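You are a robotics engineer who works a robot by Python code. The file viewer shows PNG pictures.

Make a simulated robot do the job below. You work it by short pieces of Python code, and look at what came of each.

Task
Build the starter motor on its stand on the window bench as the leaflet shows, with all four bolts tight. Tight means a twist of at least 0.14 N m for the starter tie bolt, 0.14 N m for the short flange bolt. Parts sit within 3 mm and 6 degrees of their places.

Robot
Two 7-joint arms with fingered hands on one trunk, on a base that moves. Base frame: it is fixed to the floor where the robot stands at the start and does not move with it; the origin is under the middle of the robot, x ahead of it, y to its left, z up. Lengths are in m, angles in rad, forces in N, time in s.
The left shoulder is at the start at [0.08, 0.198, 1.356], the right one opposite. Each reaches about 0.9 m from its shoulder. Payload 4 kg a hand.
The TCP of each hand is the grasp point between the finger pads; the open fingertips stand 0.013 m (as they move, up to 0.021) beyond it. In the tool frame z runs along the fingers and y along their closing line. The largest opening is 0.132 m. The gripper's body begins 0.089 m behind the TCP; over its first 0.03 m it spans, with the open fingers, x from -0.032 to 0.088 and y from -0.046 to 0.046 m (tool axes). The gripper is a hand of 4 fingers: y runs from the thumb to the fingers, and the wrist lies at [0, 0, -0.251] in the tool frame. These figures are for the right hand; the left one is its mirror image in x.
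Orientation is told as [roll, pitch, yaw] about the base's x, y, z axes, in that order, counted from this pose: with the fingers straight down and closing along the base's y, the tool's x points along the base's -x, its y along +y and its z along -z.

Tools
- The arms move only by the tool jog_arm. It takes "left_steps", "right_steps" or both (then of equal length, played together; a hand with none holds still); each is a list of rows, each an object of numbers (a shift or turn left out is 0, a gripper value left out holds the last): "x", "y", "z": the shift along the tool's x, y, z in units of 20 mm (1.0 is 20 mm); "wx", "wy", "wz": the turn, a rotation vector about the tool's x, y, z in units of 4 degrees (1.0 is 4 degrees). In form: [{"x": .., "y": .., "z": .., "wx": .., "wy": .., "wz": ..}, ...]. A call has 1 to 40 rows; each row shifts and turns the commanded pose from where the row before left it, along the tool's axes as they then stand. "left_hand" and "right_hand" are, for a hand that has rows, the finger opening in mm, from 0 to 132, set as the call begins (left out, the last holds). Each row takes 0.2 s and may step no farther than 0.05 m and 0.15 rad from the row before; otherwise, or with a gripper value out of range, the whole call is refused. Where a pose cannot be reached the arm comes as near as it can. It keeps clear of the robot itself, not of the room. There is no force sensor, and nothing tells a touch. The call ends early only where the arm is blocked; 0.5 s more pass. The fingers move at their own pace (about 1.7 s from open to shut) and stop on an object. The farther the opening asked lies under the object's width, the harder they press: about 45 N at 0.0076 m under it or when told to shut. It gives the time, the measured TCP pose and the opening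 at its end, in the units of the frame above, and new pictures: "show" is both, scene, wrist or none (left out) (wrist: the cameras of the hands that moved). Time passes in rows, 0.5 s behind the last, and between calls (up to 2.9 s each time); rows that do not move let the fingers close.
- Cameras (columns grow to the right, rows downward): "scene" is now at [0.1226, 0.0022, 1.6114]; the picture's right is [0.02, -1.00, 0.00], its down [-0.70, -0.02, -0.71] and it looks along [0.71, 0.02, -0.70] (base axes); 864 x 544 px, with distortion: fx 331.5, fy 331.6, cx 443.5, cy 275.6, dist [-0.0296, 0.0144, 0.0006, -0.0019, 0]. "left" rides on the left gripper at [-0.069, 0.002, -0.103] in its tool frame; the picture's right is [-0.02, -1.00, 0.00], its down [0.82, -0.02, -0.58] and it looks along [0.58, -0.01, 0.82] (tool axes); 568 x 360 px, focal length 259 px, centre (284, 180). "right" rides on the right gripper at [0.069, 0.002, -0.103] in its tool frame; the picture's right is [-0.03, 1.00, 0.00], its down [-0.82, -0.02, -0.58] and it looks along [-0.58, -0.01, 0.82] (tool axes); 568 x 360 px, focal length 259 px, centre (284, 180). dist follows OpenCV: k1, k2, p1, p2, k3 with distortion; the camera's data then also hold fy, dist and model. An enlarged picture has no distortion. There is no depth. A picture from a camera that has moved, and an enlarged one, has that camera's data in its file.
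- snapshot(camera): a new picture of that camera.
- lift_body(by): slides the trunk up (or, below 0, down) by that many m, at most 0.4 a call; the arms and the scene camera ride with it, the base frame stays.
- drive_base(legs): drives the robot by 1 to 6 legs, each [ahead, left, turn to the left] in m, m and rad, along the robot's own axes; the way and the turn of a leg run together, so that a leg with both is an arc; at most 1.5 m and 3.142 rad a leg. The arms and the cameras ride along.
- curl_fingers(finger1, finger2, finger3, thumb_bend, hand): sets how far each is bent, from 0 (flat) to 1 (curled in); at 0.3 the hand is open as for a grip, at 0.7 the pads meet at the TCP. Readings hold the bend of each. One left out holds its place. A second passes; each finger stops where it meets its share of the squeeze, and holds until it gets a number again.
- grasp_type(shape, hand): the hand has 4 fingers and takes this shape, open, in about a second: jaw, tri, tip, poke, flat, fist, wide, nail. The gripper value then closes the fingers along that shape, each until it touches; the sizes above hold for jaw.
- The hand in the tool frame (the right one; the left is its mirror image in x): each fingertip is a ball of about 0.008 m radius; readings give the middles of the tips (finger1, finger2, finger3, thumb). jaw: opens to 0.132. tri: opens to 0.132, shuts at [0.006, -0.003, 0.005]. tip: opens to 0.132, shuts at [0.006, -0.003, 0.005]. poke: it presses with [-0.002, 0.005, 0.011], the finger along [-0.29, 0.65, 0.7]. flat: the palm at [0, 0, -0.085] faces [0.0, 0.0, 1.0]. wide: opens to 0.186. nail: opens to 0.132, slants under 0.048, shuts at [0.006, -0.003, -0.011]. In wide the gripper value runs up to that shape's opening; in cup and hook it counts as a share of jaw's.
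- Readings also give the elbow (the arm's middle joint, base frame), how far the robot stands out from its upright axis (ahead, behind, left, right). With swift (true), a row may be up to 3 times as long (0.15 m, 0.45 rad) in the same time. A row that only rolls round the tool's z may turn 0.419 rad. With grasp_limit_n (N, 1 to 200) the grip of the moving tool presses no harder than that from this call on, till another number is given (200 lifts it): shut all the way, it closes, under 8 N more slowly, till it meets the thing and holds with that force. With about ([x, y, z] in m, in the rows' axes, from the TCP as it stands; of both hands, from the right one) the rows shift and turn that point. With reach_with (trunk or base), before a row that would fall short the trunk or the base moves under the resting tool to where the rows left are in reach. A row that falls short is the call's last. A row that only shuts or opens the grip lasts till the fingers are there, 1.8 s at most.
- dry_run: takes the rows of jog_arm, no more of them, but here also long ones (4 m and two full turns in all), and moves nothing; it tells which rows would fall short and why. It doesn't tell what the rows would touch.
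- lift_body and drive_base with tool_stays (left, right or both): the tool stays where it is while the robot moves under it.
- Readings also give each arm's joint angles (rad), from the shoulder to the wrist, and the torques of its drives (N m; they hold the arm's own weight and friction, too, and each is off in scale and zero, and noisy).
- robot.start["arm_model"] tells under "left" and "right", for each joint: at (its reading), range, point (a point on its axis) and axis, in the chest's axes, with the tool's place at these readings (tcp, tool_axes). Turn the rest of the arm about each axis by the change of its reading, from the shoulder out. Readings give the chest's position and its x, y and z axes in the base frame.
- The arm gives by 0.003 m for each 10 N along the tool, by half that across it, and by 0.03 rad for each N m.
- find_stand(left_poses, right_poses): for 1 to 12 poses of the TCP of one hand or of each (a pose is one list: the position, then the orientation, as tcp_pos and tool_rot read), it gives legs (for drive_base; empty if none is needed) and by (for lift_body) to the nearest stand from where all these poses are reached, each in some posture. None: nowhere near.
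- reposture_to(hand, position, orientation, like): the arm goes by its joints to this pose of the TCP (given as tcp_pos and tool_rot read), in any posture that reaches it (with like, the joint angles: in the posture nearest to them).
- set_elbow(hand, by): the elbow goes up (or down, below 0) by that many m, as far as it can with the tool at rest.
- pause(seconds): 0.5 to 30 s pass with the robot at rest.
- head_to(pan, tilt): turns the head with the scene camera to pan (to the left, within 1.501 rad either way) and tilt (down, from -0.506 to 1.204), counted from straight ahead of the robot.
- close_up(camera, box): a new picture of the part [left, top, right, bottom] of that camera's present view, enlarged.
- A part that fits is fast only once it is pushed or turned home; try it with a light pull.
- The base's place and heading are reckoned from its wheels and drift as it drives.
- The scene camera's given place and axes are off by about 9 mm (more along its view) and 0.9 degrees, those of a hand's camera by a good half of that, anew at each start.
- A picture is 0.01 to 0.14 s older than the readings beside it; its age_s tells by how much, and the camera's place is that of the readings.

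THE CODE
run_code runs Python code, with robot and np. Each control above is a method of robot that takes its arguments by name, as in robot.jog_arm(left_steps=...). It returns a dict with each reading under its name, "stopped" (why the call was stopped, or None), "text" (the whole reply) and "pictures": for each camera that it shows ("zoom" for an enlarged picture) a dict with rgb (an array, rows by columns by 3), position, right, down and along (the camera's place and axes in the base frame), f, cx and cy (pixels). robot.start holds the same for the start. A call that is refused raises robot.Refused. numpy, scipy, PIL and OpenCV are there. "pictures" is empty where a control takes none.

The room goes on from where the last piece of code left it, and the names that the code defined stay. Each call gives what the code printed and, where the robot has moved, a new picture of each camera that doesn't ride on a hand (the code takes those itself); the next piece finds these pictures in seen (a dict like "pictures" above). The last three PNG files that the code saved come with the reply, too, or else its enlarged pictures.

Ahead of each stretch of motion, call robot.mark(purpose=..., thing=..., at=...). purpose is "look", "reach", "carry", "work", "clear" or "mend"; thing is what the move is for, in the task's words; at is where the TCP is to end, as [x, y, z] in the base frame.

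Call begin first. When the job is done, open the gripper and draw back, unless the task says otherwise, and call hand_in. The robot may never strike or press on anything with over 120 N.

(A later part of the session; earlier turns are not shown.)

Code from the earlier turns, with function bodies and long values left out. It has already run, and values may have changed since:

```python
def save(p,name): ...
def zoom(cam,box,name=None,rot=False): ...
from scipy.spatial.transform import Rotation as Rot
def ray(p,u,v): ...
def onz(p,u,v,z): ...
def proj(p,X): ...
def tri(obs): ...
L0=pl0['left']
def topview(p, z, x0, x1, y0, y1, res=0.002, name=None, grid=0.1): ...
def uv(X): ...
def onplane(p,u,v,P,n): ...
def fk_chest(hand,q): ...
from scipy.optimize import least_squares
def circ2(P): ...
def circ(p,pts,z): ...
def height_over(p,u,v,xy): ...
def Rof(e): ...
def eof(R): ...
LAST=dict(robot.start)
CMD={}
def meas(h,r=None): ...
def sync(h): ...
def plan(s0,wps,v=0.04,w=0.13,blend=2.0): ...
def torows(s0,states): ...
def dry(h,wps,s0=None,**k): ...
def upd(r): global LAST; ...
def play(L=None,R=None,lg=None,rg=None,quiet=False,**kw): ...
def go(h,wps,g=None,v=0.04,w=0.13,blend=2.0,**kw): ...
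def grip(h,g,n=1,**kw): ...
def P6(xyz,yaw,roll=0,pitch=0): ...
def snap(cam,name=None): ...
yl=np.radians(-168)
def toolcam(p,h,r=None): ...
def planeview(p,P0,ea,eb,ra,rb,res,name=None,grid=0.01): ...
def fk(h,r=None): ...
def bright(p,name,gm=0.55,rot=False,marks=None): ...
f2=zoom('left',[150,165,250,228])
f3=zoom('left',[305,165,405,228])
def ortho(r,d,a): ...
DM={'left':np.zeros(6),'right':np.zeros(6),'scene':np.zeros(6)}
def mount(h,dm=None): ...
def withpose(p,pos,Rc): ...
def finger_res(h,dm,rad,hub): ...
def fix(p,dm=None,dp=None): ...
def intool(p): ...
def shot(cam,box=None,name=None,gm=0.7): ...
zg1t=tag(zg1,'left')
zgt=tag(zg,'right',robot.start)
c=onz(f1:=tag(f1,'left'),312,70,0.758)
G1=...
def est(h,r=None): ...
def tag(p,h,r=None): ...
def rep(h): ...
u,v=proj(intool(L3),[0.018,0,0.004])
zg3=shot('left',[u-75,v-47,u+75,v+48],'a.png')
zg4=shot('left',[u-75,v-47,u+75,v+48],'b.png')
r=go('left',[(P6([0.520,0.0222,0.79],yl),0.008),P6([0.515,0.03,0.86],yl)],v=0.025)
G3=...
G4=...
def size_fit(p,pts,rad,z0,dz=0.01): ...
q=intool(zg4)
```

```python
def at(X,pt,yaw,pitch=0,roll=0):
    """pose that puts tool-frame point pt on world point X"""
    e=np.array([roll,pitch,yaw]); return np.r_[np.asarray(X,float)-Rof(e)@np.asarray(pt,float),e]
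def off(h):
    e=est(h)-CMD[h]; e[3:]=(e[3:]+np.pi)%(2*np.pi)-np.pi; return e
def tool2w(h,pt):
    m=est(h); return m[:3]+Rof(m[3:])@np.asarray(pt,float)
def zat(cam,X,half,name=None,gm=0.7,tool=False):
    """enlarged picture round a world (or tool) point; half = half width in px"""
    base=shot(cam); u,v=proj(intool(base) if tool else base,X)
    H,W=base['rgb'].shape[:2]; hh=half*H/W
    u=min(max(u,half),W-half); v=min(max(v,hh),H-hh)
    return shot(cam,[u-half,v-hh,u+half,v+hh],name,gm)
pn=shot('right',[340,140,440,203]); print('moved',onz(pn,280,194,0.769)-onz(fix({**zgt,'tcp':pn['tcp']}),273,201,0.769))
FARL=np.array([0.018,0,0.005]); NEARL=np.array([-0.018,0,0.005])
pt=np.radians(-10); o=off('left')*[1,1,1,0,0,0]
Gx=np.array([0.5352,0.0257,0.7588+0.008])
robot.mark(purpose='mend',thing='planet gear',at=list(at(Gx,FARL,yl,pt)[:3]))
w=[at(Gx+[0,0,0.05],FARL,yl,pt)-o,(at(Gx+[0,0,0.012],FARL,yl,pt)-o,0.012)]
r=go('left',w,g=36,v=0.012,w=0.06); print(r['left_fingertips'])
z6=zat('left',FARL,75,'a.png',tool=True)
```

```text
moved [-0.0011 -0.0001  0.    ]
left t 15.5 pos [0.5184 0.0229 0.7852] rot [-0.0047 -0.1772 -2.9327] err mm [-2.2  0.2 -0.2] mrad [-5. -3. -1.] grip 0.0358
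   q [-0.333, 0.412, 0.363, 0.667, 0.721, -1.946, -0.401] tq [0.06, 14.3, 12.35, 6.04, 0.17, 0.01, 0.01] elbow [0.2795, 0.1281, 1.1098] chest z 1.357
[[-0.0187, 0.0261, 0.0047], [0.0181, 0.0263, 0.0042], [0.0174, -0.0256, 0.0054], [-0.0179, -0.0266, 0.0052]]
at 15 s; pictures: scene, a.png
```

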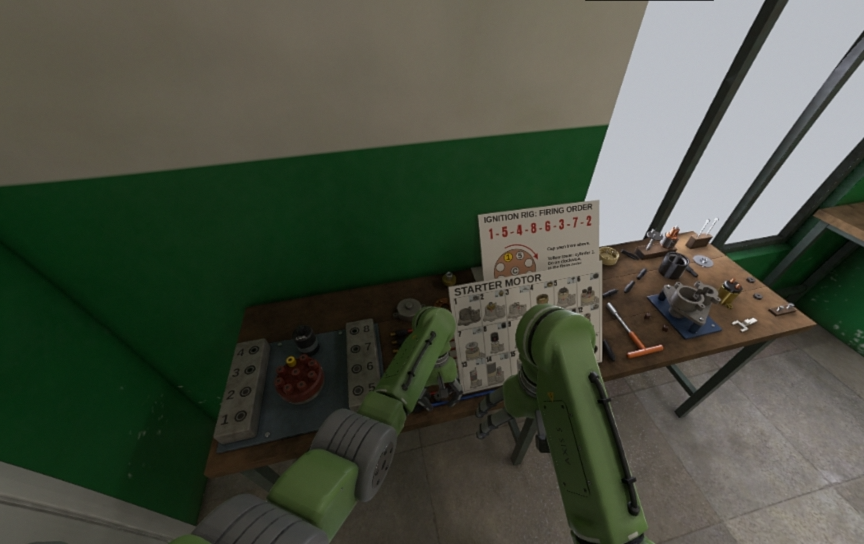

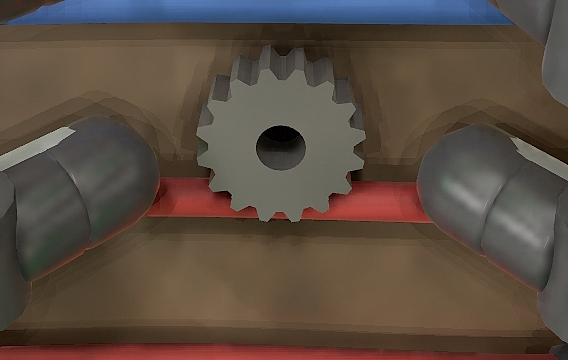

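```python
G6=[(267,70),(300,71),(329,84),(353,107),(365,135),(364,164),(350,191),(326,210),(296,221),(263,220),(235,208),(211,188),(198,161),(198,132),(212,104),(236,82)]
X,e=size_fit(z6,G6,0.01217,0.76); print(X,e,'far pair at',tool2w('left',FARL))
d=X-tool2w('left',FARL); d[2]=0.7588+0.0075-tool2w('left',FARL)[2]
print(d)
t=CMD['left'].copy(); t[:3]+=d
r=go('left',[t],v=0.007,blend=1.5); print(r['left_fingertips'],tool2w('left',FARL))
z7=zat('left',FARL,75,'a.png',tool=True)
```

```text
[0.5349 0.0257 0.767 ] 0.00010123378474053466 far pair at [0.5349 0.0264 0.7771]
[-0.     -0.0007 -0.0108]
left t 16.7 pos [0.5203 0.0197 0.7784] rot [-0.003  -0.169  -2.9326] err mm [-0.4 -2.2  3.8] mrad [-3.  6. -0.] grip 0.0364
   q [-0.337, 0.442, 0.326, 0.646, 0.693, -1.895, -0.424] tq [0.72, 11.58, 10.25, 4.59, -0.14, 0.31, 0.05] elbow [0.2831, 0.1289, 1.1103] chest z 1.357
[[-0.0187, 0.0261, 0.0047], [0.0181, 0.0263, 0.0042], [0.0174, -0.0256, 0.0054], [-0.0179, -0.0266, 0.0052]] [0.5368 0.0232 0.7705]
at 17 s; pictures: scene, a.png
```

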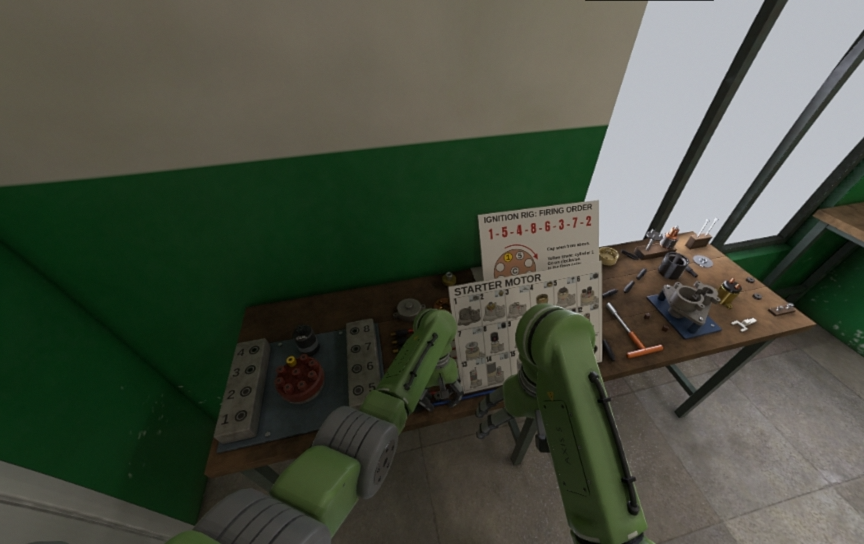

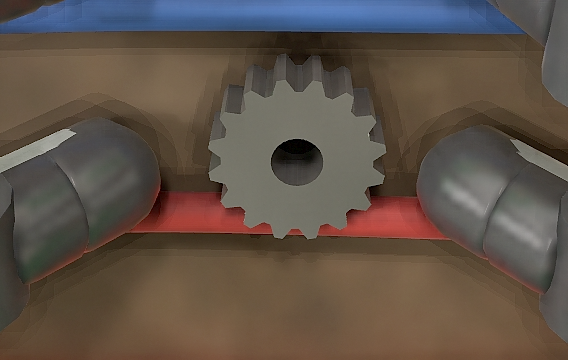

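```python
zs=zat('right',[0.535,0.026,0.77],42,'a.png',gm=0.55)
zs2=zat('scene',[0.535,0.026,0.77],40,'b.png',gm=0.55)
L7=shot('left',None,'l.png')
```

```text
at 17 s; pictures: a.png, b.png, l.png
```

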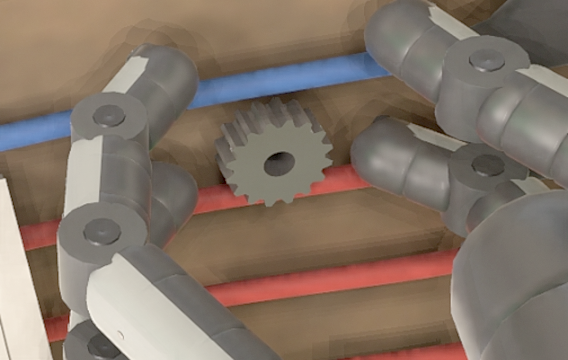

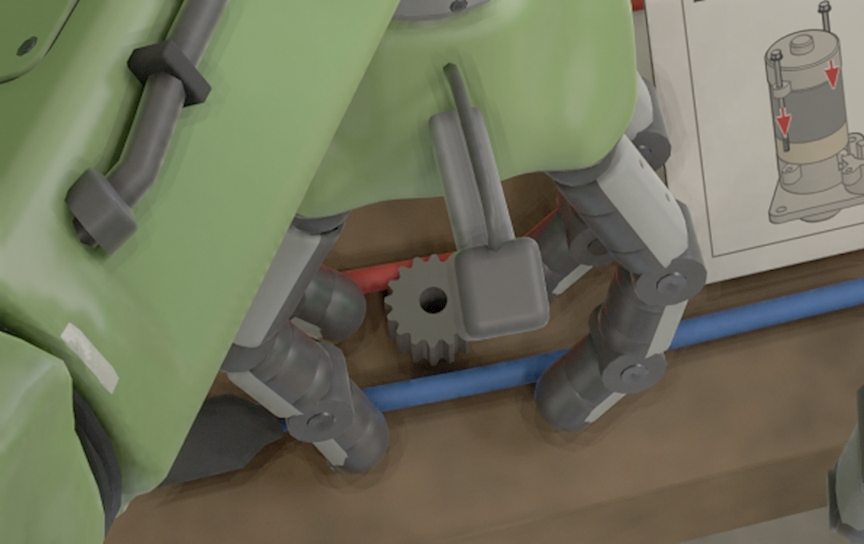

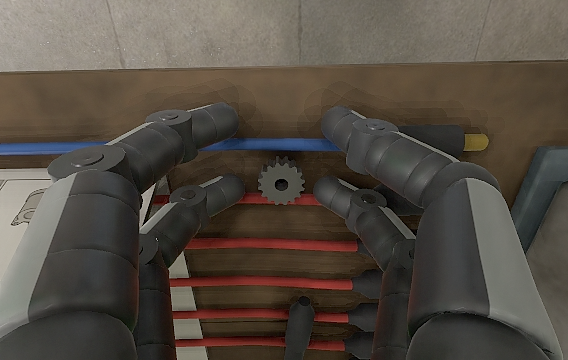

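```python
for pair in ((0,1),(0,2),(0,1,2)):
    A=[(z7,476,184),(zs,383,148),(zs2,334,307)]; B=[(z7,297,162),(zs,279,164),(zs2,433,299)]
    a=tri([A[i] for i in pair]); b=tri([B[i] for i in pair]); print(pair,a,b,(a[0]-b[0])*1000)
print(tool2w('left',[0.018,-0.0256,0.005]))
G7=[(280,81),(314,82),(346,94),(371,118),(384,147),(384,177),(369,204),(345,226),(313,238),(279,238),(247,226),(224,204),(210,176),(210,145),(224,116),(250,93)]
print(size_fit(z7,G7,0.01217,0.76))
print('hubs',tri([(zs,487,62),(zs2,320,420),(L7,374,127)]),tri([(zs,109,117),(zs2,635,372),(L7,170,116)]),tool2w('left',[-0.0266,0.040,-0.0116]))
```

```text
(0, 1) (array([0.5373, 0.0543, 0.7552]), [0.0015, 0.0015]) (array([0.5338, 0.0251, 0.7672]), [0.0015, 0.0015]) [  3.543   29.1704 -12.0418]
(0, 2) (array([0.5315, 0.0501, 0.7636]), [0.0029, 0.0029]) (array([0.5376, 0.0253, 0.756 ]), [0.0027, 0.0027]) [-6.1563 24.807   7.6032]
(0, 1, 2) (array([0.5309, 0.0502, 0.7641]), [0.0032, 0.0007, 0.0026]) (array([0.5313, 0.0246, 0.769 ]), [0.0029, 0.0003, 0.0026]) [-0.3208 25.6442 -4.9667]
[0.5315 0.0483 0.7706]
(array([0.5353, 0.0245, 0.7675]), np.float64(7.866248671488908e-05))
hubs (array([0.4901, 0.0511, 0.7909]), [0.0015, 0.0029, 0.002]) (array([ 0.5035, -0.0248,  0.7901]), [0.0008, 0.0024, 0.0022]) [ 0.5048 -0.0245  0.7942]
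at 17 s; pictures: none, as the robot has not moved
```

```python
t=CMD['left'].copy(); t[2]+=0.0025
r=go('left',[t],v=0.007,blend=1,quiet=True)
r=grip('left',0,grasp_limit_n=5); print(r['left_fingertips'])
z8=zat('left',FARL,75,'a.png',tool=True)
t[2]+=0.008
r=go('left',[t],v=0.005,blend=1); print(r['left_fingertips'])
z9=zat('left',FARL,75,'b.png',tool=True)
```

```text
left t 19.7 pos [0.5196 0.0216 0.7787] rot [-0.0033 -0.1736 -2.9319] err mm [-1.1 -0.3  1.5] mrad [-3.  1.  0.] grip 0.002
   q [-0.335, 0.435, 0.332, 0.648, 0.698, -1.902, -0.422] tq [0.11, 14.24, 11.66, 5.31, 0.19, 0.07, -0.05] elbow [0.2809, 0.1268, 1.1113] chest z 1.358
[[-0.0183, 0.0083, 0.0052], [0.0177, 0.0141, 0.0036], [0.0184, -0.013, 0.004], [-0.018, -0.0038, 0.0048]]
left t 20.9 pos [0.5188 0.0218 0.7857] rot [-0.0032 -0.1756 -2.9312] err mm [-1.9 -0.1  0.6] mrad [-3. -1.  1.] grip 0.0
   q [-0.333, 0.414, 0.356, 0.682, 0.728, -1.958, -0.391] tq [0.36, 15.38, 12.09, 5.46, 0.11, 0.07, -0.02] elbow [0.2806, 0.1303, 1.1044] chest z 1.3551
[[-0.0183, 0.0083, 0.0052], [0.0182, 0.0076, 0.0016], [0.019, -0.0075, 0.0029], [-0.018, -0.0038, 0.0048]]
at 21 s; pictures: scene, a.png, b.png
```

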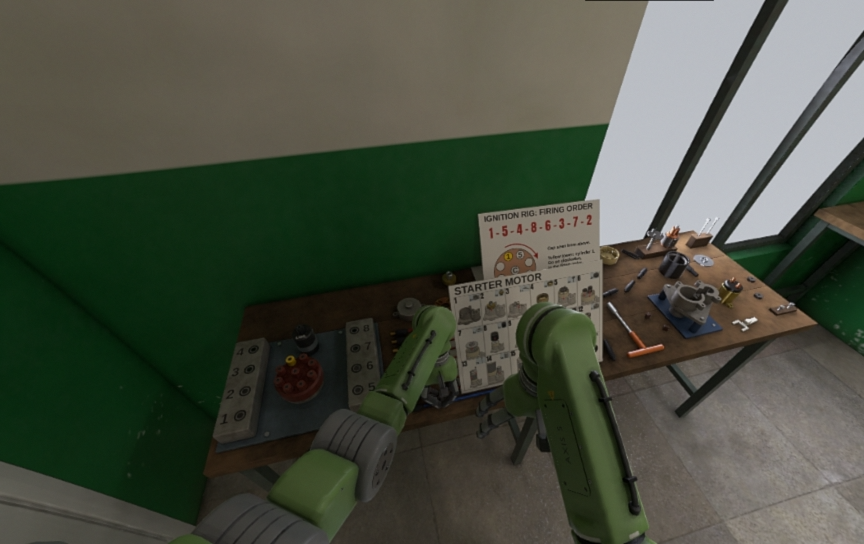

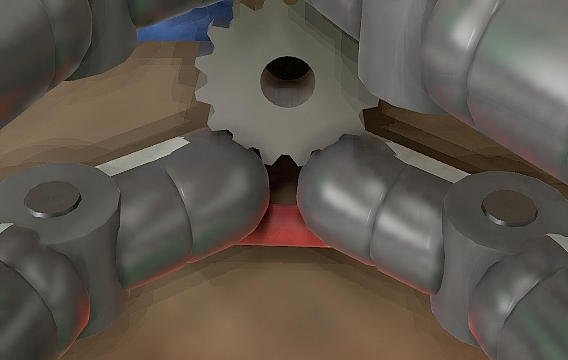

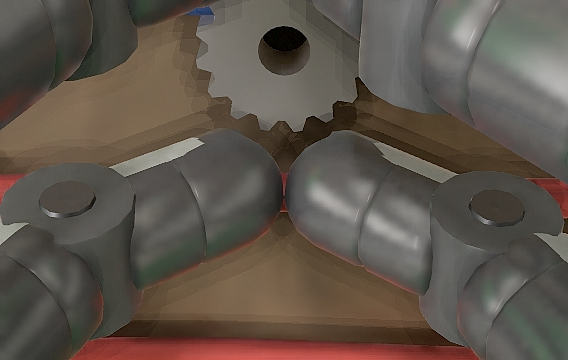

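```python
zs=zat('right',[0.528,0.026,0.77],36,'a.png',gm=0.55)
zs2=zat('scene',[0.528,0.026,0.77],36,'b.png',gm=0.55)
z10=zat('left',[0.005,0,0.012],100,'c.png',tool=True,gm=0.55)
```

```text
at 21 s; pictures: a.png, b.png, c.png
```

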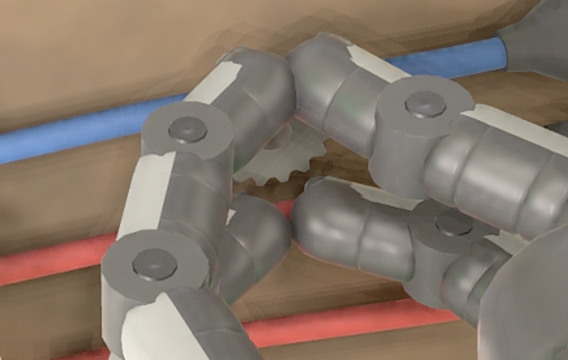

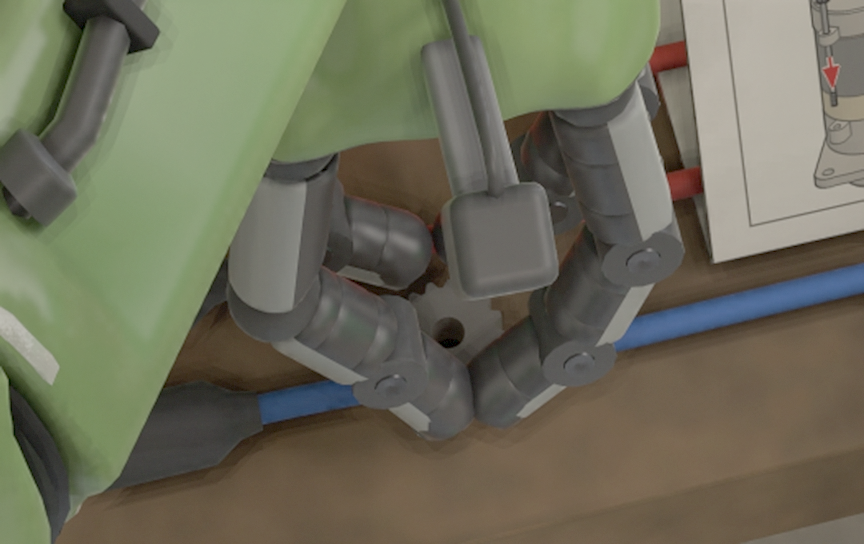

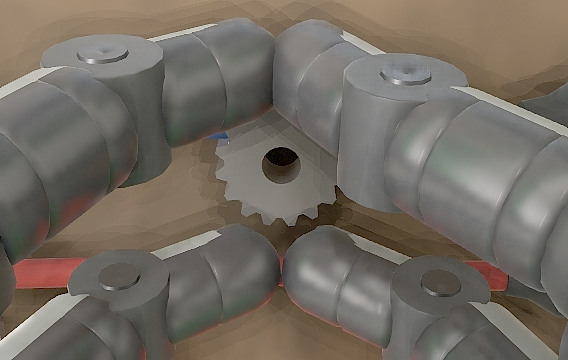

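```python
def local_ba(pics,obs,pri,extra=None,sig=1.5):
    names=sorted({o[0] for o in obs}); keys=list(pics)
    X0=np.array([tri([(pics[k],u,v) for n,k,u,v in obs if n==nm])[0] for nm in names])
    def cam(k,d):
        p=pics[k]; Rc=np.array([p['right'],p['down'],p['along']]).T
        return withpose(p,p['position']+d[:3],Rot.from_rotvec(d[3:]).as_matrix()@Rc)
    def fun(x):
        D={k:x[6*i:6*i+6] for i,k in enumerate(keys)}; X=dict(zip(names,x[6*len(keys):].reshape(-1,3)))
        C={k:cam(k,D[k]) for k in keys}; res=[]
        for n,k,u,v in obs: res+=list((proj(C[k],X[n])-[u,v])/(sig*(2 if n.startswith('b') else 1)))
        for k in keys: res+=list(D[k][:3]/pri[k][0])+list(D[k][3:]/pri[k][1])
        if extra: res+=extra(X)
        return np.array(res)
    s=least_squares(fun,np.r_[np.zeros(6*len(keys)),X0.ravel()],x_scale=0.001)
    return dict(zip(names,s.x[6*len(keys):].reshape(-1,3))),s
pics={'l':z10,'r':zs,'s':zs2}
obs=[('h1','r',187,129),('h1','s',584,361),('h1','l',103,51),('m1','r',155,265),('m1','s',646,258),
     ('h4','r',426,103),('h4','s',391,385),('h4','l',405,71),('h3','r',454,221),('h3','l',444,281),
     ('g','s',449,332),('g','l',281,165),('g','r',275,136),('b3','r',329,215),('b3','s',397,252),('b3','l',327,270),
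     ('b2','r',253,234),('b2','l',239,269),('blue','r',505,53),('blue','s',261,408)]
X,s=local_ba(pics,obs,{'l':(1e-5,1e-5),'r':(0.003,0.008),'s':(0.008,0.015)})
m=est('left');Rm=Rof(m[3:])
for k,v in X.items(): print(k,v,'tool',Rm.T@(v-m[:3])*1000)
print(s.cost,np.round(s.fun[:40],1)); print(LAST['left_fingertips'])
```

```text
b2 [0.538  0.0181 0.7776] tool [19.1399  7.6828  4.7997]
b3 [0.5359 0.034  0.7741] tool [21.0165 -8.3059  8.05  ]
blue [0.502  0.0621 0.7685] tool [ -4.8513 -42.8643  18.4462]
g [0.5201 0.0217 0.7685] tool [ 4.25  0.43 16.71]
h1 [ 0.5006 -0.0071  0.7962] tool [-25.3184  24.4798  -6.2297]
h3 [0.5272 0.0512 0.7886] tool [ 13.6348 -27.0274  -5.221 ]
h4 [0.4931 0.0327 0.8004] tool [-25.0742 -16.0608 -10.3607]
m1 [ 0.5086 -0.0199  0.8271] tool [-25.6773  38.528  -37.6141]
4.313096114983694 [-0.1  0.1 -0.9  0.8 -0.6  0.3  0.1 -0.1  0.1 -0.1 -0.  -0.1  0.7  0.1  0.4  0.3  0.4 -0.4 -0.5  0.3  0.5 -0.6  0.6 -0.3 -0.2 -0.1 -0.1  0.4 -0.4 -0.8 -0.
 -1.1 -0.2  0.6  0.3 -0.5 -0.1  0.3 -0.1  0.4]
[[-0.0183, 0.0083, 0.0052], [0.0182, 0.0076, 0.0016], [0.019, -0.0075, 0.0029], [-0.018, -0.0038, 0.0048]]
at 21 s; pictures: none, as the robot has not moved
```

```python
robot.mark(purpose='mend',thing='planet gear',at=[0.503,0.018,0.775])
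o=off('left')*[1,1,1,0,0,0]
r=go('left',[(CMD['left']+[0,0,0.015,0,0,0],0.012),P6([0.500,0.019,0.835],yl)-o],v=0.02,w=0.06,quiet=True)
r=upd(robot.grasp_type(shape='nail',hand='left')); print(r['left_fingertips'],r['left_grip_width'])
La=shot('left',None)
h_open=[shot('left',b) for b in ([45,90,165,166],[410,95,530,171],[85,160,185,223],[385,168,485,231])]
r=go('left',[P6([0.502,0.018,0.805],yl)-o],g=36,v=0.006,grasp_limit_n=200); print(r['left_fingertips'],r['left_bend'])
Lb=shot('left',None,'l.png',0.55)
zs=zat('right',[0.52,0.02,0.81],60,'a.png',gm=0.55)
```

```text
[[-0.0183, 0.0712, 0.0076], [0.0187, 0.071, 0.0051], [0.0185, -0.0712, 0.0055], [-0.0179, -0.0705, 0.0072]] 0.1229
left t 25.8 pos [0.5028 0.0176 0.8044] rot [-0.004  -0.0051 -2.9321] err mm [-1.  -0.5 -0. ] mrad [-4. -5.  0.] grip 0.0408
   q [-0.403, 0.12, 0.55, 0.949, 0.654, -1.988, -0.304] tq [0.37, 11.77, 12.5, 6.56, 0.0, -0.03, 0.05] elbow [0.2198, 0.138, 1.079] chest z 1.3531
[[-0.0181, 0.0228, -0.0128], [0.0178, 0.0231, -0.0121], [0.0174, -0.0223, -0.0114], [-0.0181, -0.0306, -0.0075]] [0.66, 0.66, 0.67, 0.46]
at 26 s; pictures: scene, l.png, a.png
```

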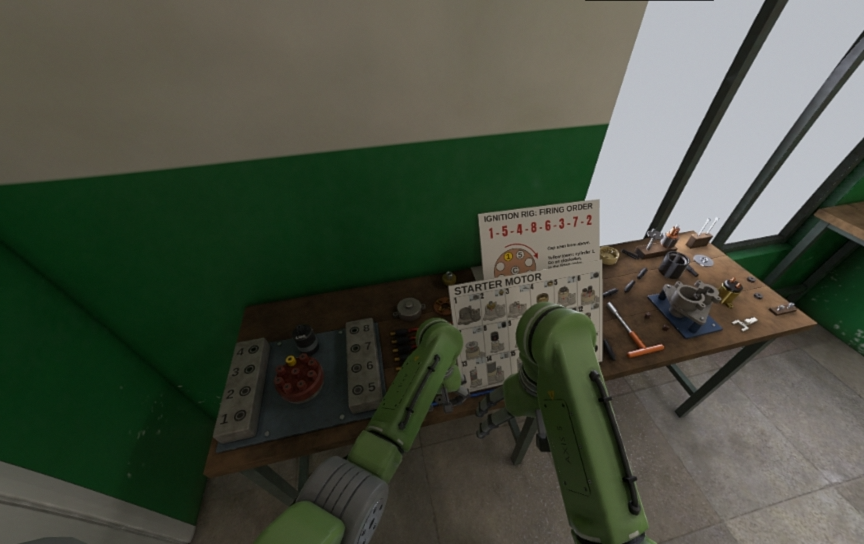

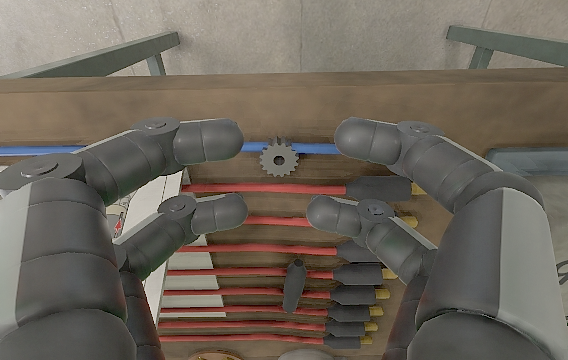

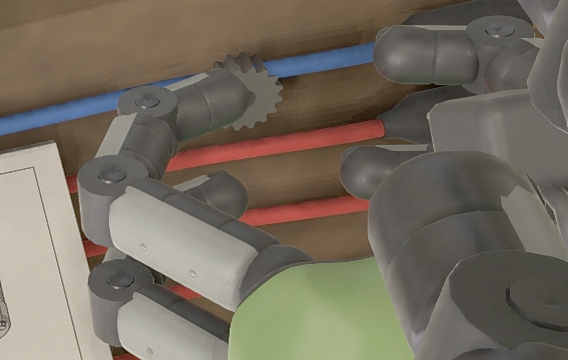

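```python
n1=shot('left',[135,100,255,176],'a.png',0.55); n2=shot('left',[150,180,260,250],'b.png',0.55); n3=shot('left',[297,180,407,250],'c.png',0.55)
```

```text
at 26 s; pictures: a.png, b.png, c.png
```

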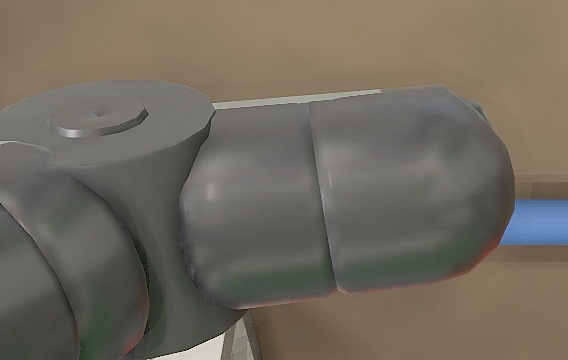

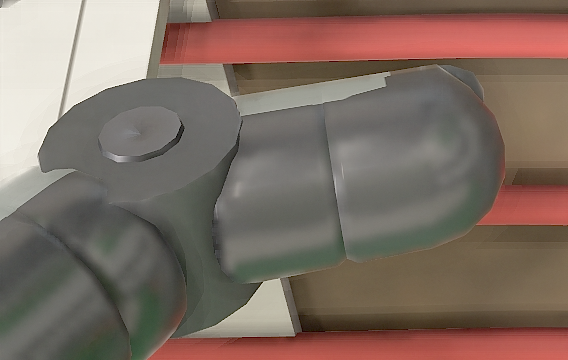

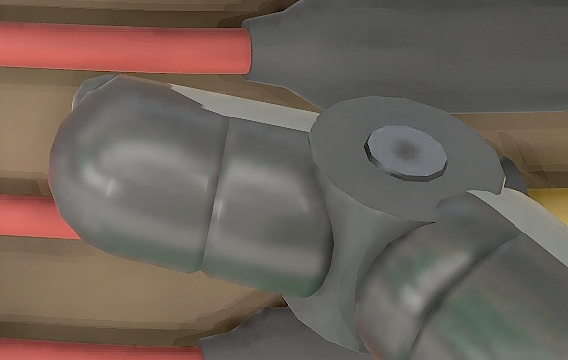

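```python
bright(h_open[0],'a.png',0.55);bright(h_open[2],'b.png',0.55);bright(h_open[3],'c.png',0.55)
```

```text
at 26 s; pictures: a.png, b.png, c.png
```

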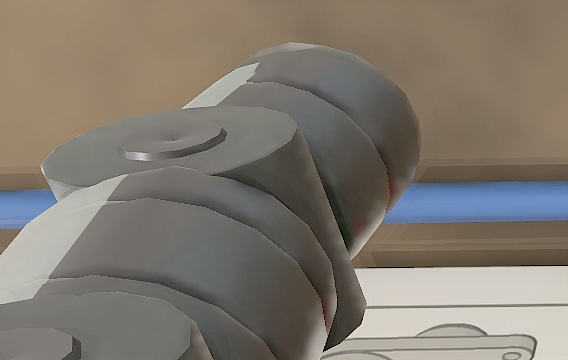

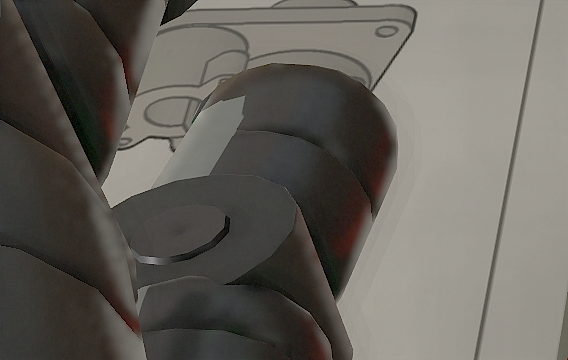

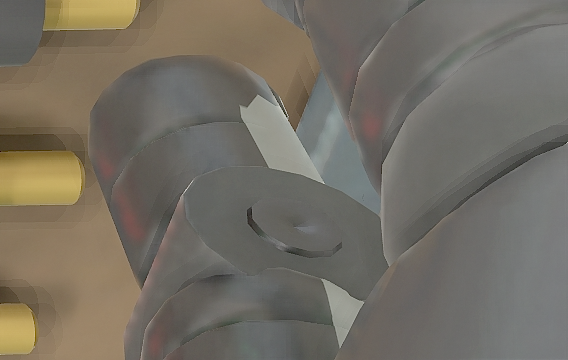

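```python
FD=[ # picture, x, side, tip centre (|y|,z), outline, hub, group
 (f1,-0.018,1,(0.0268,0.0053),[(470,88),(492,122),(500,155),(490,192),(460,220)],(166,123),0),
 (f2,0.018,1,(0.0268,0.0053),[(485,68),(508,100),(518,135),(512,165),(490,198)],(193,170),0),
 (f3,0.018,-1,(0.0268,0.0053),[(95,80),(72,110),(62,145),(70,180),(95,212)],(377,191),0),
 (n1,-0.018,1,(0.0228,-0.0123),[(445,88),(488,122),(510,158),(515,195),(501,238),(470,270)],(98,112),1),
 (n2,0.018,1,(0.0229,-0.0121),[(480,98),(499,128),(506,165),(494,204),(468,232),(435,247)],(140,133),1),
 (n3,0.018,-1,(0.0225,-0.0116),[(72,110),(54,140),(49,180),(60,215),(85,242),(118,257)],(406,151),1),
 (h_open[0],-0.018,1,(0.0712,0.0076),[(293,43),(340,51),(380,68),(408,100),(421,138),(416,172)],(172,136),2),
 (h_open[2],0.018,1,(0.071,0.0053),[(255,68),(290,63),(340,70),(375,94),(395,125),(397,160)],(180,232),3),
 (h_open[3],0.018,-1,(0.0712,0.0053),[(235,61),(190,55),(140,63),(107,89),(91,120),(90,155)],(297,227),3)]
def fres(h,FD,dm,rad,hw,L3,ang,dt):
    pos,Rc=mount(h,dm); res=[]; sg=-1 if h=='left' else 1
    for i,(p,x,s,(ty,tz),pts,hub,g) in enumerate(FD):
        q=withpose(p,pos,Rc); ty+=dt[i,0]; tz+=dt[i,1]; x+=dt[i,2]; c=np.array([x,s*ty,tz])
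        for u,v in pts:
            o,d=ray(q,u,v); w=c-o; res.append((np.linalg.norm(w-d*(w@d))-rad)/0.0003)
        H=np.array([x+sg*hw,s*(ty+L3*np.sin(ang[g])),tz-L3*np.cos(ang[g])])
        o,d=ray(q,*hub); w=H-o; res+=list((w-d*(w@d))/0.0002)
    return np.r_[res,dt[:,:2].ravel()/0.0004,dt[:,2]/0.00015]
fun=lambda x: np.r_[fres('left',FD,x[:6],x[6],x[7],x[8],x[9:13],x[13:].reshape(-1,3)),x[:3]/0.004,x[3:6]/0.006]
s=least_squares(fun,np.r_[DM['left'],0.008,0.009,0.021,0.8,1.4,-0.2,-0.2,np.zeros(27)],x_scale=0.001)
print(s.x[:9]*1000,np.degrees(s.x[9:13]),s.cost); print(np.sqrt(np.diag(np.linalg.inv(s.jac.T@s.jac)))[:9]*1000); print(np.round(s.x[13:].reshape(-1,3)*1000,1).tolist())
print(np.round(s.fun[:80],1))
```

```text
[ 6.7181 -2.3752  3.4432  3.0411 -1.1351 -2.4322  8.0081  8.0952 20.9614] [42.5705 73.6574 -8.6767 -8.3921] 31.371663314077644
[0.5568 0.5736 0.5223 3.6739 5.0519 2.7777 0.1018 0.1986 0.2006]
[[0.3, 0.1, -0.0], [0.4, -0.1, -0.0], [0.4, -0.1, 0.0], [-1.2, 0.6, -0.1], [-1.0, 0.4, -0.0], [-1.3, -0.0, 0.0], [0.6, -0.8, 0.2], [0.2, 0.2, -0.1], [0.2, -0.3, 0.0]]
[-0.7 -0.4  0.4  0.2 -1.1  0.   0.2 -0.1 -0.  -0.3  0.4  0.1 -0.2  0.1 -0.5  0.2 -0.1 -0.2  0.3 -0.2 -0.8 -0.3  0.1  0.3  0.6  0.   0.6  0.7  0.3 -0.1  0.6
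  0.4 -0.5  0.5  0.6  0.9  0.6 -0.2 -0.9 -0.2 -0.1  0.3  0.3  0.5  0.8  0.8  0.3 -0.3 -0.2 -0.1  0.1 -0.7 -1.5 -0.4 -0.5 -0.2  0.   0.1 -0.  -0.   0.5 -0.2
  0.1 -0.1  0.1 -0.5  0.2  0.1 -0.3  0.8 -0.6  0.  -0.   0.   0.  -0.3  0.1  0.3  0.8  0.2]
at 26 s; pictures: none, as the robot has not moved
```

```python
DM['left']=s.x[:6].copy()
def ontx(p,u,v,x): return onplane(intool(p),u,v,np.array([x,0,0]),np.array([1.,0,0]))
for x in (0.014,0.018): print(ontx(n2,481,88,x)*1000,ontx(n2,462,67,x)*1000,ontx(n3,72,102,x)*1000,ontx(n3,88,80,x)*1000)
for nm,p,G in (('1',zg1t,G1),('3',zg3,G3),('4',zg4,G4),('6',z6,G6),('7',z7,G7)): print(nm,size_fit(fix(p),G,0.01217,0.76))
zg10=zat('left',[0.5201,0.0217,0.766],60,'a.png',0.55)
n4=shot('left',[325,100,445,176],'b.png',0.55)
```

```text
[14.     16.2357 -6.1206] [14.     18.3536 -3.128 ] [ 14.     -15.013   -7.1725] [ 14.     -16.7657  -3.9639]
[18.     17.1067 -1.2211] [18.     19.3357  1.9284] [ 18.     -15.7806  -2.3282] [ 18.     -17.6252   1.0488]
1 (array([0.538 , 0.0256, 0.7677]), np.float64(6.778012619815692e-05))
3 (array([0.5349, 0.0267, 0.7682]), np.float64(8.158099028567234e-05))
4 (array([0.5355, 0.0257, 0.7679]), np.float64(8.657322974078621e-05))
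6 (array([0.5353, 0.0257, 0.7661]), np.float64(9.222790054018853e-05))
7 (array([0.5357, 0.0245, 0.7665]), np.float64(8.358257263508543e-05))
at 26 s; pictures: a.png, b.png
```

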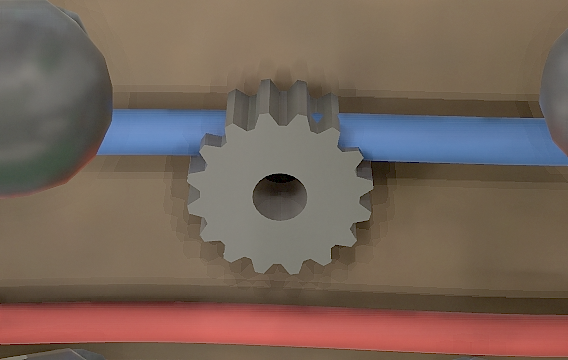

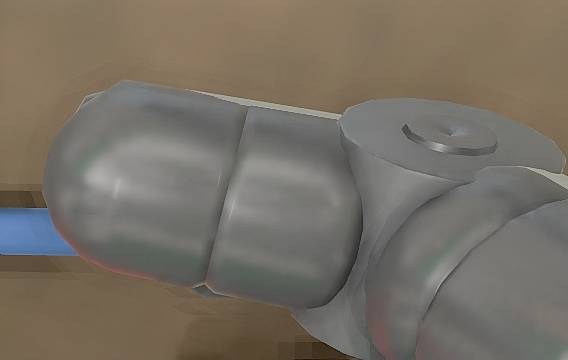

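```python
G10=[(266,114),(300,115),(331,127),(356,150),(371,180),(371,212),(357,242),(330,264),(295,274),(261,273),(229,260),(203,237),(188,207),(189,175),(204,146),(232,124)]
RG=0.0120
X,e=size_fit(zg10,G10,RG,0.76); print(X,e, 'tool',Rof(est('left')[3:]).T@(X-est('left')[:3]))
def ballfit(p,pts,x,rad=None):
    q=intool(p)
    def f(a):
        c=np.array([x,a[0],a[1]]); out=[]
        for u,v in pts:
            o,d=ray(q,u,v); w=c-o; out.append(np.linalg.norm(w-d*(w@d))-(rad or a[2]))
        return np.r_[out,(a[2]-0.008)*1e-3]
    c=ontx(p,*np.mean(pts,0),x); s=least_squares(f,[c[1]*1.2,c[2],0.008],x_scale=0.001); return s.x*1000
print('thumb',ballfit(n4,[(120,84),(76,112),(52,142),(43,185),(51,220),(80,255),(125,272)],-0.018))
print('f1',ballfit(n1,FD[3][4],-0.018),'f2',ballfit(n2,FD[4][4],0.018),'f3',ballfit(n3,FD[5][4],0.018))
print('thumb nail',ontx(n4,86,96,-0.02)*1000,'f1 nail',ontx(n1,480,103,-0.02)*1000)
```

```text
[0.5214 0.0217 0.7684] 0.00011368453313810249 tool [0.0192 0.     0.0359]
thumb [-29.3287  -7.4145   7.7704]
f1 [ 21.5166 -11.265    8.026 ] f2 [ 21.3425 -11.5755   7.6707] f3 [-20.6089 -11.7542   7.7226]
thumb nail [-20.     -26.9865   5.161 ] f1 nail [-20.      17.7464   0.8299]
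at 26 s; pictures: none, as the robot has not moved
```

```python
FARN=np.array([0.018,0,-0.0116])
pt=np.radians(-9); o=off('left')*[1,1,1,0,0,0]
Gx=np.array([X[0],X[1],0.7595+0.0095])
robot.mark(purpose='mend',thing='planet gear',at=list(at(Gx,FARN,yl,pt)[:3]))
r=go('left',[at(Gx+[0,0,0.02],FARN,yl,pt)-o,(at(Gx+[0,0,0.003],FARN,yl,pt)-o,0.006)],g=44,v=0.008,w=0.05); print(r['left_fingertips'],tool2w('left',FARN))
z11=zat('left',FARN,90,'a.png',tool=True,gm=0.55)
```

```text
left t 27.8 pos [0.5031 0.0176 0.7636] rot [-0.004  -0.1581 -2.9337] err mm [-0.2 -0.5  0.3] mrad [-4. -1. -2.] grip 0.0427
   q [-0.358, 0.346, 0.372, 0.707, 0.689, -1.894, -0.405] tq [0.24, 13.57, 11.69, 5.55, 0.1, 0.06, -0.03] elbow [0.26, 0.1289, 1.0942] chest z 1.3531
[[-0.0176, 0.03, -0.0106], [0.0177, 0.0299, -0.0103], [0.0182, -0.0303, -0.011], [-0.0174, -0.0305, -0.0109]] [0.5223 0.0216 0.7723]
at 28 s; pictures: scene, a.png
```

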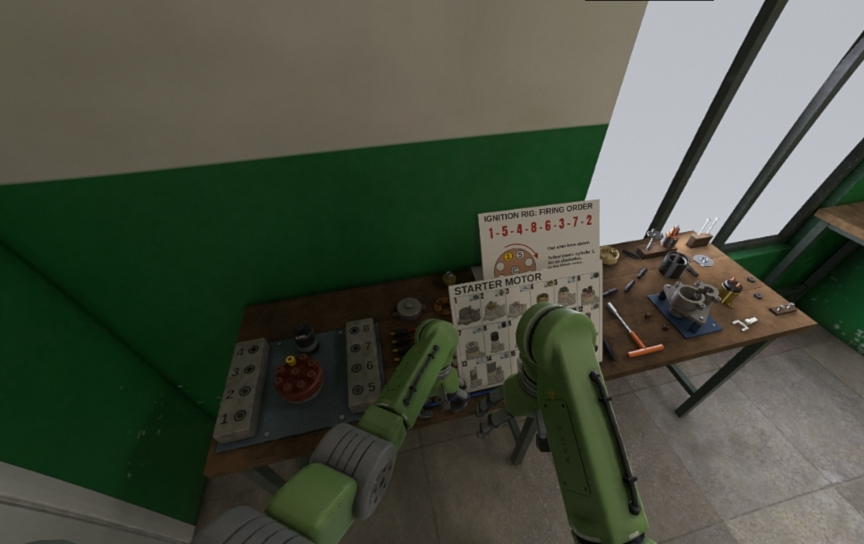

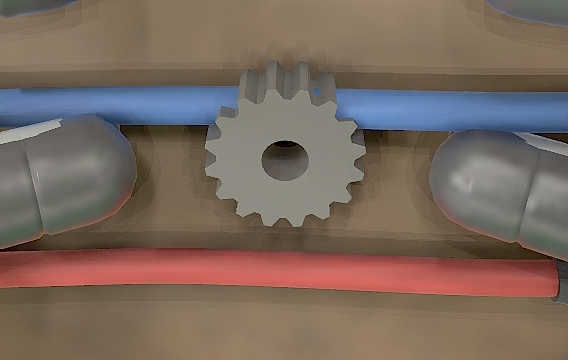

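```python
G11=[(274,89),(305,90),(332,101),(353,121),(365,148),(363,175),(350,200),(326,218),(297,226),(268,225),(242,214),(219,195),(206,170),(207,143),(220,118),(244,100)]
X,e=size_fit(z11,G11,RG,0.76); fp=tool2w('left',[0.018,0,-0.0107]); print(X,e,fp)
d=X-fp; d[2]=-0.004; print(d)
t=CMD['left'].copy(); t[:3]+=d
r=go('left',[t],v=0.004,blend=1); print(r['left_fingertips'],tool2w('left',[0.018,0,-0.0107]))
z12=zat('left',FARN,90,'a.png',tool=True,gm=0.55)
```

```text
[0.5217 0.0217 0.7678] 0.000103035209947773 [0.5222 0.0216 0.7714]
[-0.0005  0.0001 -0.004 ]
left t 28.6 pos [0.5037 0.0174 0.762 ] rot [-0.0069 -0.1544 -2.9348] err mm [ 0.9 -0.9  2.6] mrad [-7.  3. -3.] grip 0.0432
   q [-0.36, 0.353, 0.363, 0.702, 0.679, -1.883, -0.41] tq [-0.08, 11.39, 9.07, 3.88, 0.25, -0.06, 0.15] elbow [0.2612, 0.1297, 1.0929] chest z 1.3532
[[-0.0176, 0.03, -0.0106], [0.0177, 0.0299, -0.0103], [0.0182, -0.0303, -0.011], [-0.0174, -0.0305, -0.0109]] [0.5228 0.0213 0.7698]
at 29 s; pictures: scene, a.png
```

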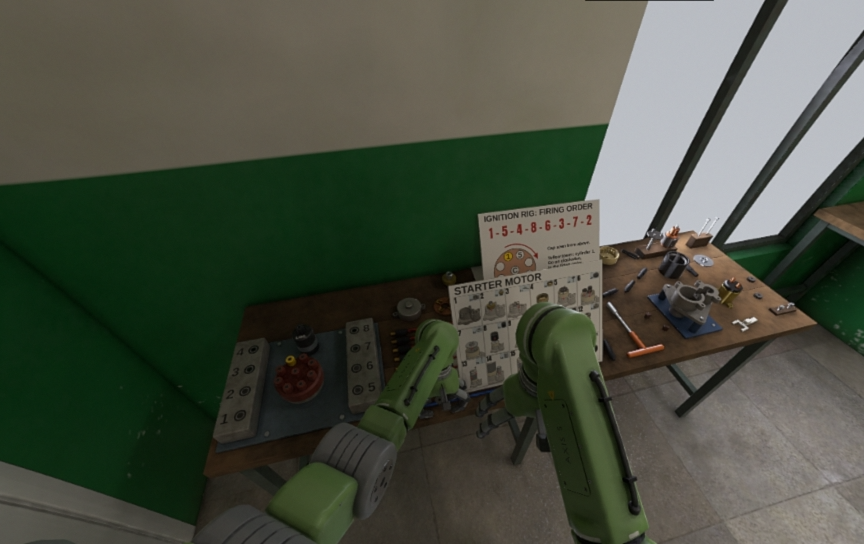

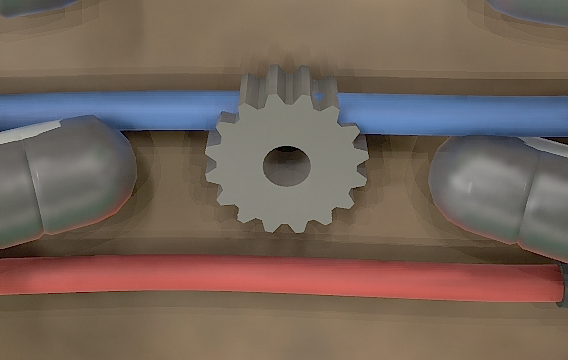

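```python
r=grip('left',0,n=2,grasp_limit_n=5); print(r['left_fingertips'],r['left_bend'])
z13=zat('left',FARN,90,'a.png',tool=True,gm=0.55); shot('left',None,'l.png',0.55)
zs=zat('right',[0.522,0.022,0.77],36,'b.png',gm=0.55)
```

```text
left t 33.9 pos [0.5017 0.0182 0.7591] rot [-0.0032 -0.1578 -2.9343] err mm [-1.1 -0.1 -0.3] mrad [-3. -1. -2.] grip 0.007
   q [-0.358, 0.349, 0.361, 0.703, 0.681, -1.878, -0.414] tq [0.56, 14.0, 12.26, 5.79, 0.11, -0.02, 0.07] elbow [0.2587, 0.1295, 1.0947] chest z 1.3531
[[-0.0182, 0.0034, -0.0108], [0.0181, 0.0165, -0.0118], [0.0173, -0.0181, -0.0115], [-0.0183, -0.0079, -0.0108]] [0.76, 0.71, 0.7, 0.61]
at 35 s; pictures: scene, a.png, l.png, b.png
```

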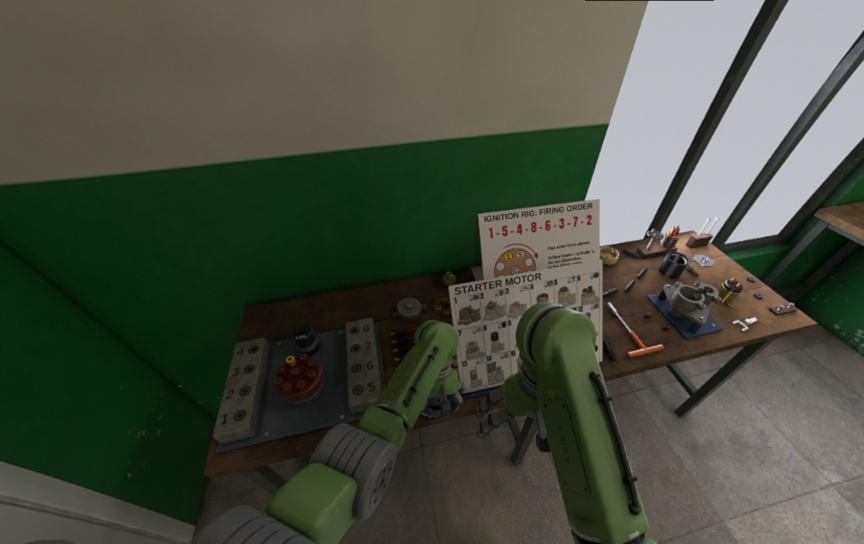

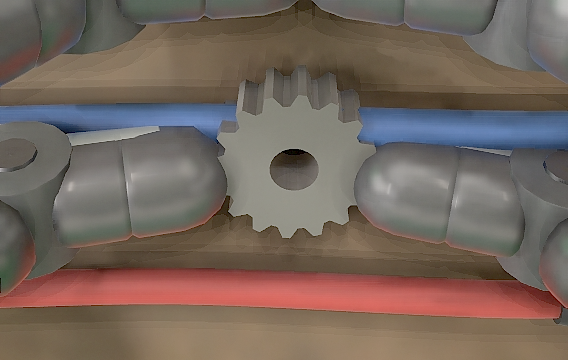

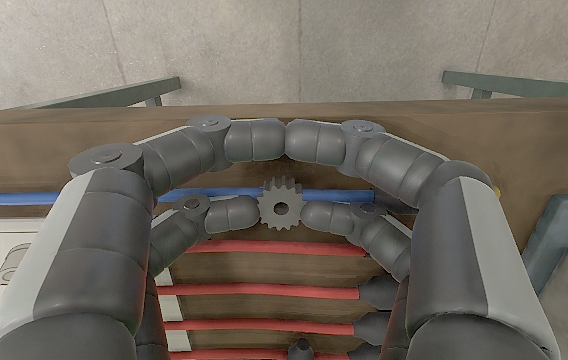

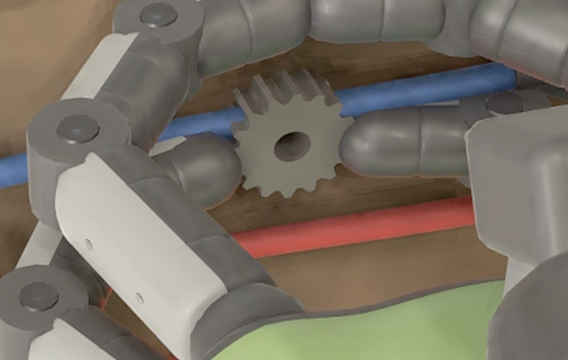

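```python
t=CMD['left'].copy(); t[2]-=0.003
r=go('left',[t],v=0.002,blend=1); print(r['left_fingertips'])
z14=zat('left',FARN,90,'a.png',tool=True,gm=0.55)
t[2]+=0.014
r=go('left',[t],v=0.006,blend=1.5); print(r['left_fingertips'])
z15=zat('left',FARN,90,'b.png',tool=True,gm=0.55)
zs=zat('right',[0.522,0.022,0.775],36,'c.png',gm=0.55)
```

```text
left t 38.0 pos [0.5006 0.0183 0.7584] rot [-0.0028 -0.1544 -2.9346] err mm [-2.2  0.1  2. ] mrad [-3.  3. -2.] grip 0.0076
   q [-0.36, 0.354, 0.354, 0.698, 0.674, -1.866, -0.419] tq [1.35, 11.85, 9.88, 5.5, -0.23, 0.28, -0.01] elbow [0.2653, 0.1287, 1.0914] chest z 1.3538
[[-0.0182, 0.0034, -0.0108], [0.0181, 0.0165, -0.0118], [0.0173, -0.0181, -0.0115], [-0.0183, -0.0079, -0.0108]]
left t 39.7 pos [0.5015 0.0173 0.7716] rot [-0.0015 -0.1563 -2.9345] err mm [-1.3 -0.9  1.3] mrad [-1.  1. -2.] grip 0.0073
   q [-0.36, 0.319, 0.407, 0.724, 0.707, -1.927, -0.386] tq [0.46, 13.79, 12.26, 5.86, 0.15, -0.07, 0.04] elbow [0.26, 0.1307, 1.0908] chest z 1.3541
[[-0.0182, 0.0034, -0.0108], [0.0181, 0.0165, -0.0118], [0.0173, -0.0181, -0.0115], [-0.0183, -0.0079, -0.0108]]
at 41 s; pictures: scene, a.png, b.png, c.png
```

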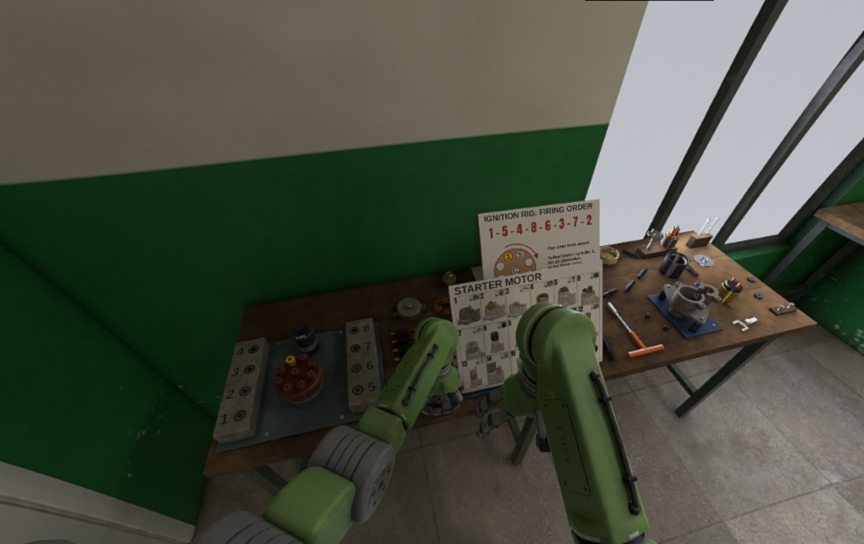

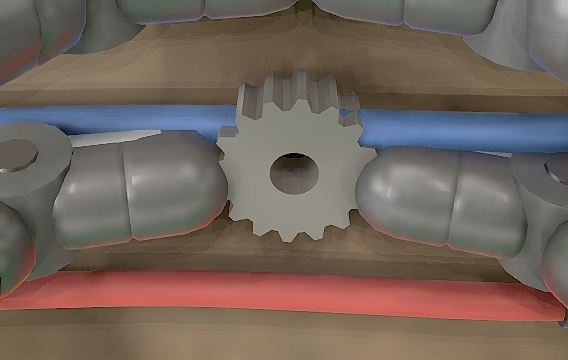

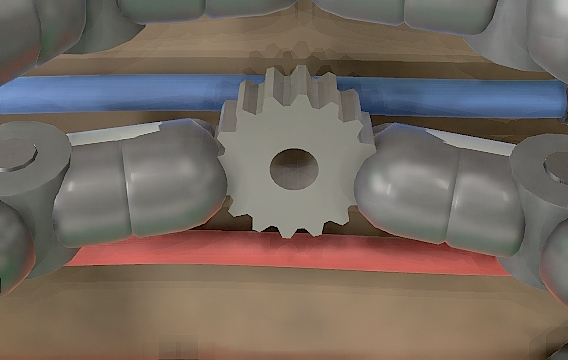

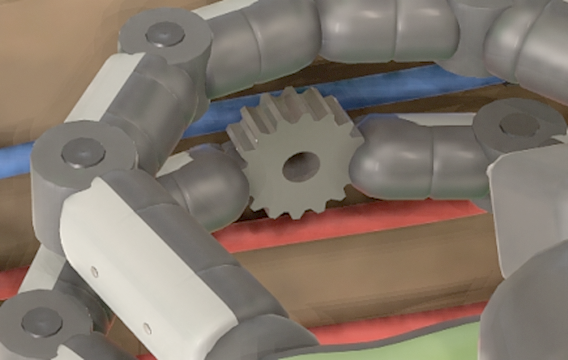

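```python
robot.mark(purpose='carry',thing='planet gear',at=[0.36,0.20,1.03])
pt=np.radians(-9)
r=go('left',[(P6([0.503,0.02,0.82],yl,0,pt),0.012),P6([0.48,0.08,0.95],yl,0,pt),P6([0.37,0.20,1.02],np.radians(-180),0,pt)],v=0.03); print(r['left_fingertips'])
z16=zat('left',FARN,90,'b.png',tool=True,gm=0.55)
S1=shot('scene',None)
for u_,v_ in [(198,535),(203,495)]: print('side wall foot',uv(onz(S1,u_,v_,0)))
Lw=tag(L0,'left',robot.start)
for u_,v_ in [(180,208),(235,320),(100,95),(150,165)]: print('side wall foot L0',uv(onz(Lw,u_,v_,0)))
zz=shot('scene',[380,255,500,331],'a.png')
```

```text
left t 44.0 pos [0.417  0.1467 0.9889] rot [-0.0013 -0.1586 -3.053 ] err mm [ 47.  -53.3 -31.1] mrad [-1. -2. 89.] grip 0.0073
   q [-0.126, -0.515, 1.532, 0.885, 1.312, -2.84, -0.066] tq [0.18, 7.77, 13.88, 6.09, 0.08, 0.01, 0.08] elbow [0.1587, 0.1889, 1.1734] chest z 1.3757
[[-0.0182, 0.0034, -0.0108], [0.0181, 0.0165, -0.0118], [0.0173, -0.0181, -0.0115], [-0.0183, -0.0079, -0.0108]]
side wall foot [ 0.5504  0.8565 -0.    ]
side wall foot [0.6918 0.8742 0.    ]
side wall foot L0 [-0.2822  0.8654  0.    ]
side wall foot L0 [-1.5111  0.9861  0.    ]
side wall foot L0 [0.3643 0.9028 0.    ]
side wall foot L0 [0.0084 0.8802 0.    ]
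at 45 s; pictures: scene, b.png, a.png
```

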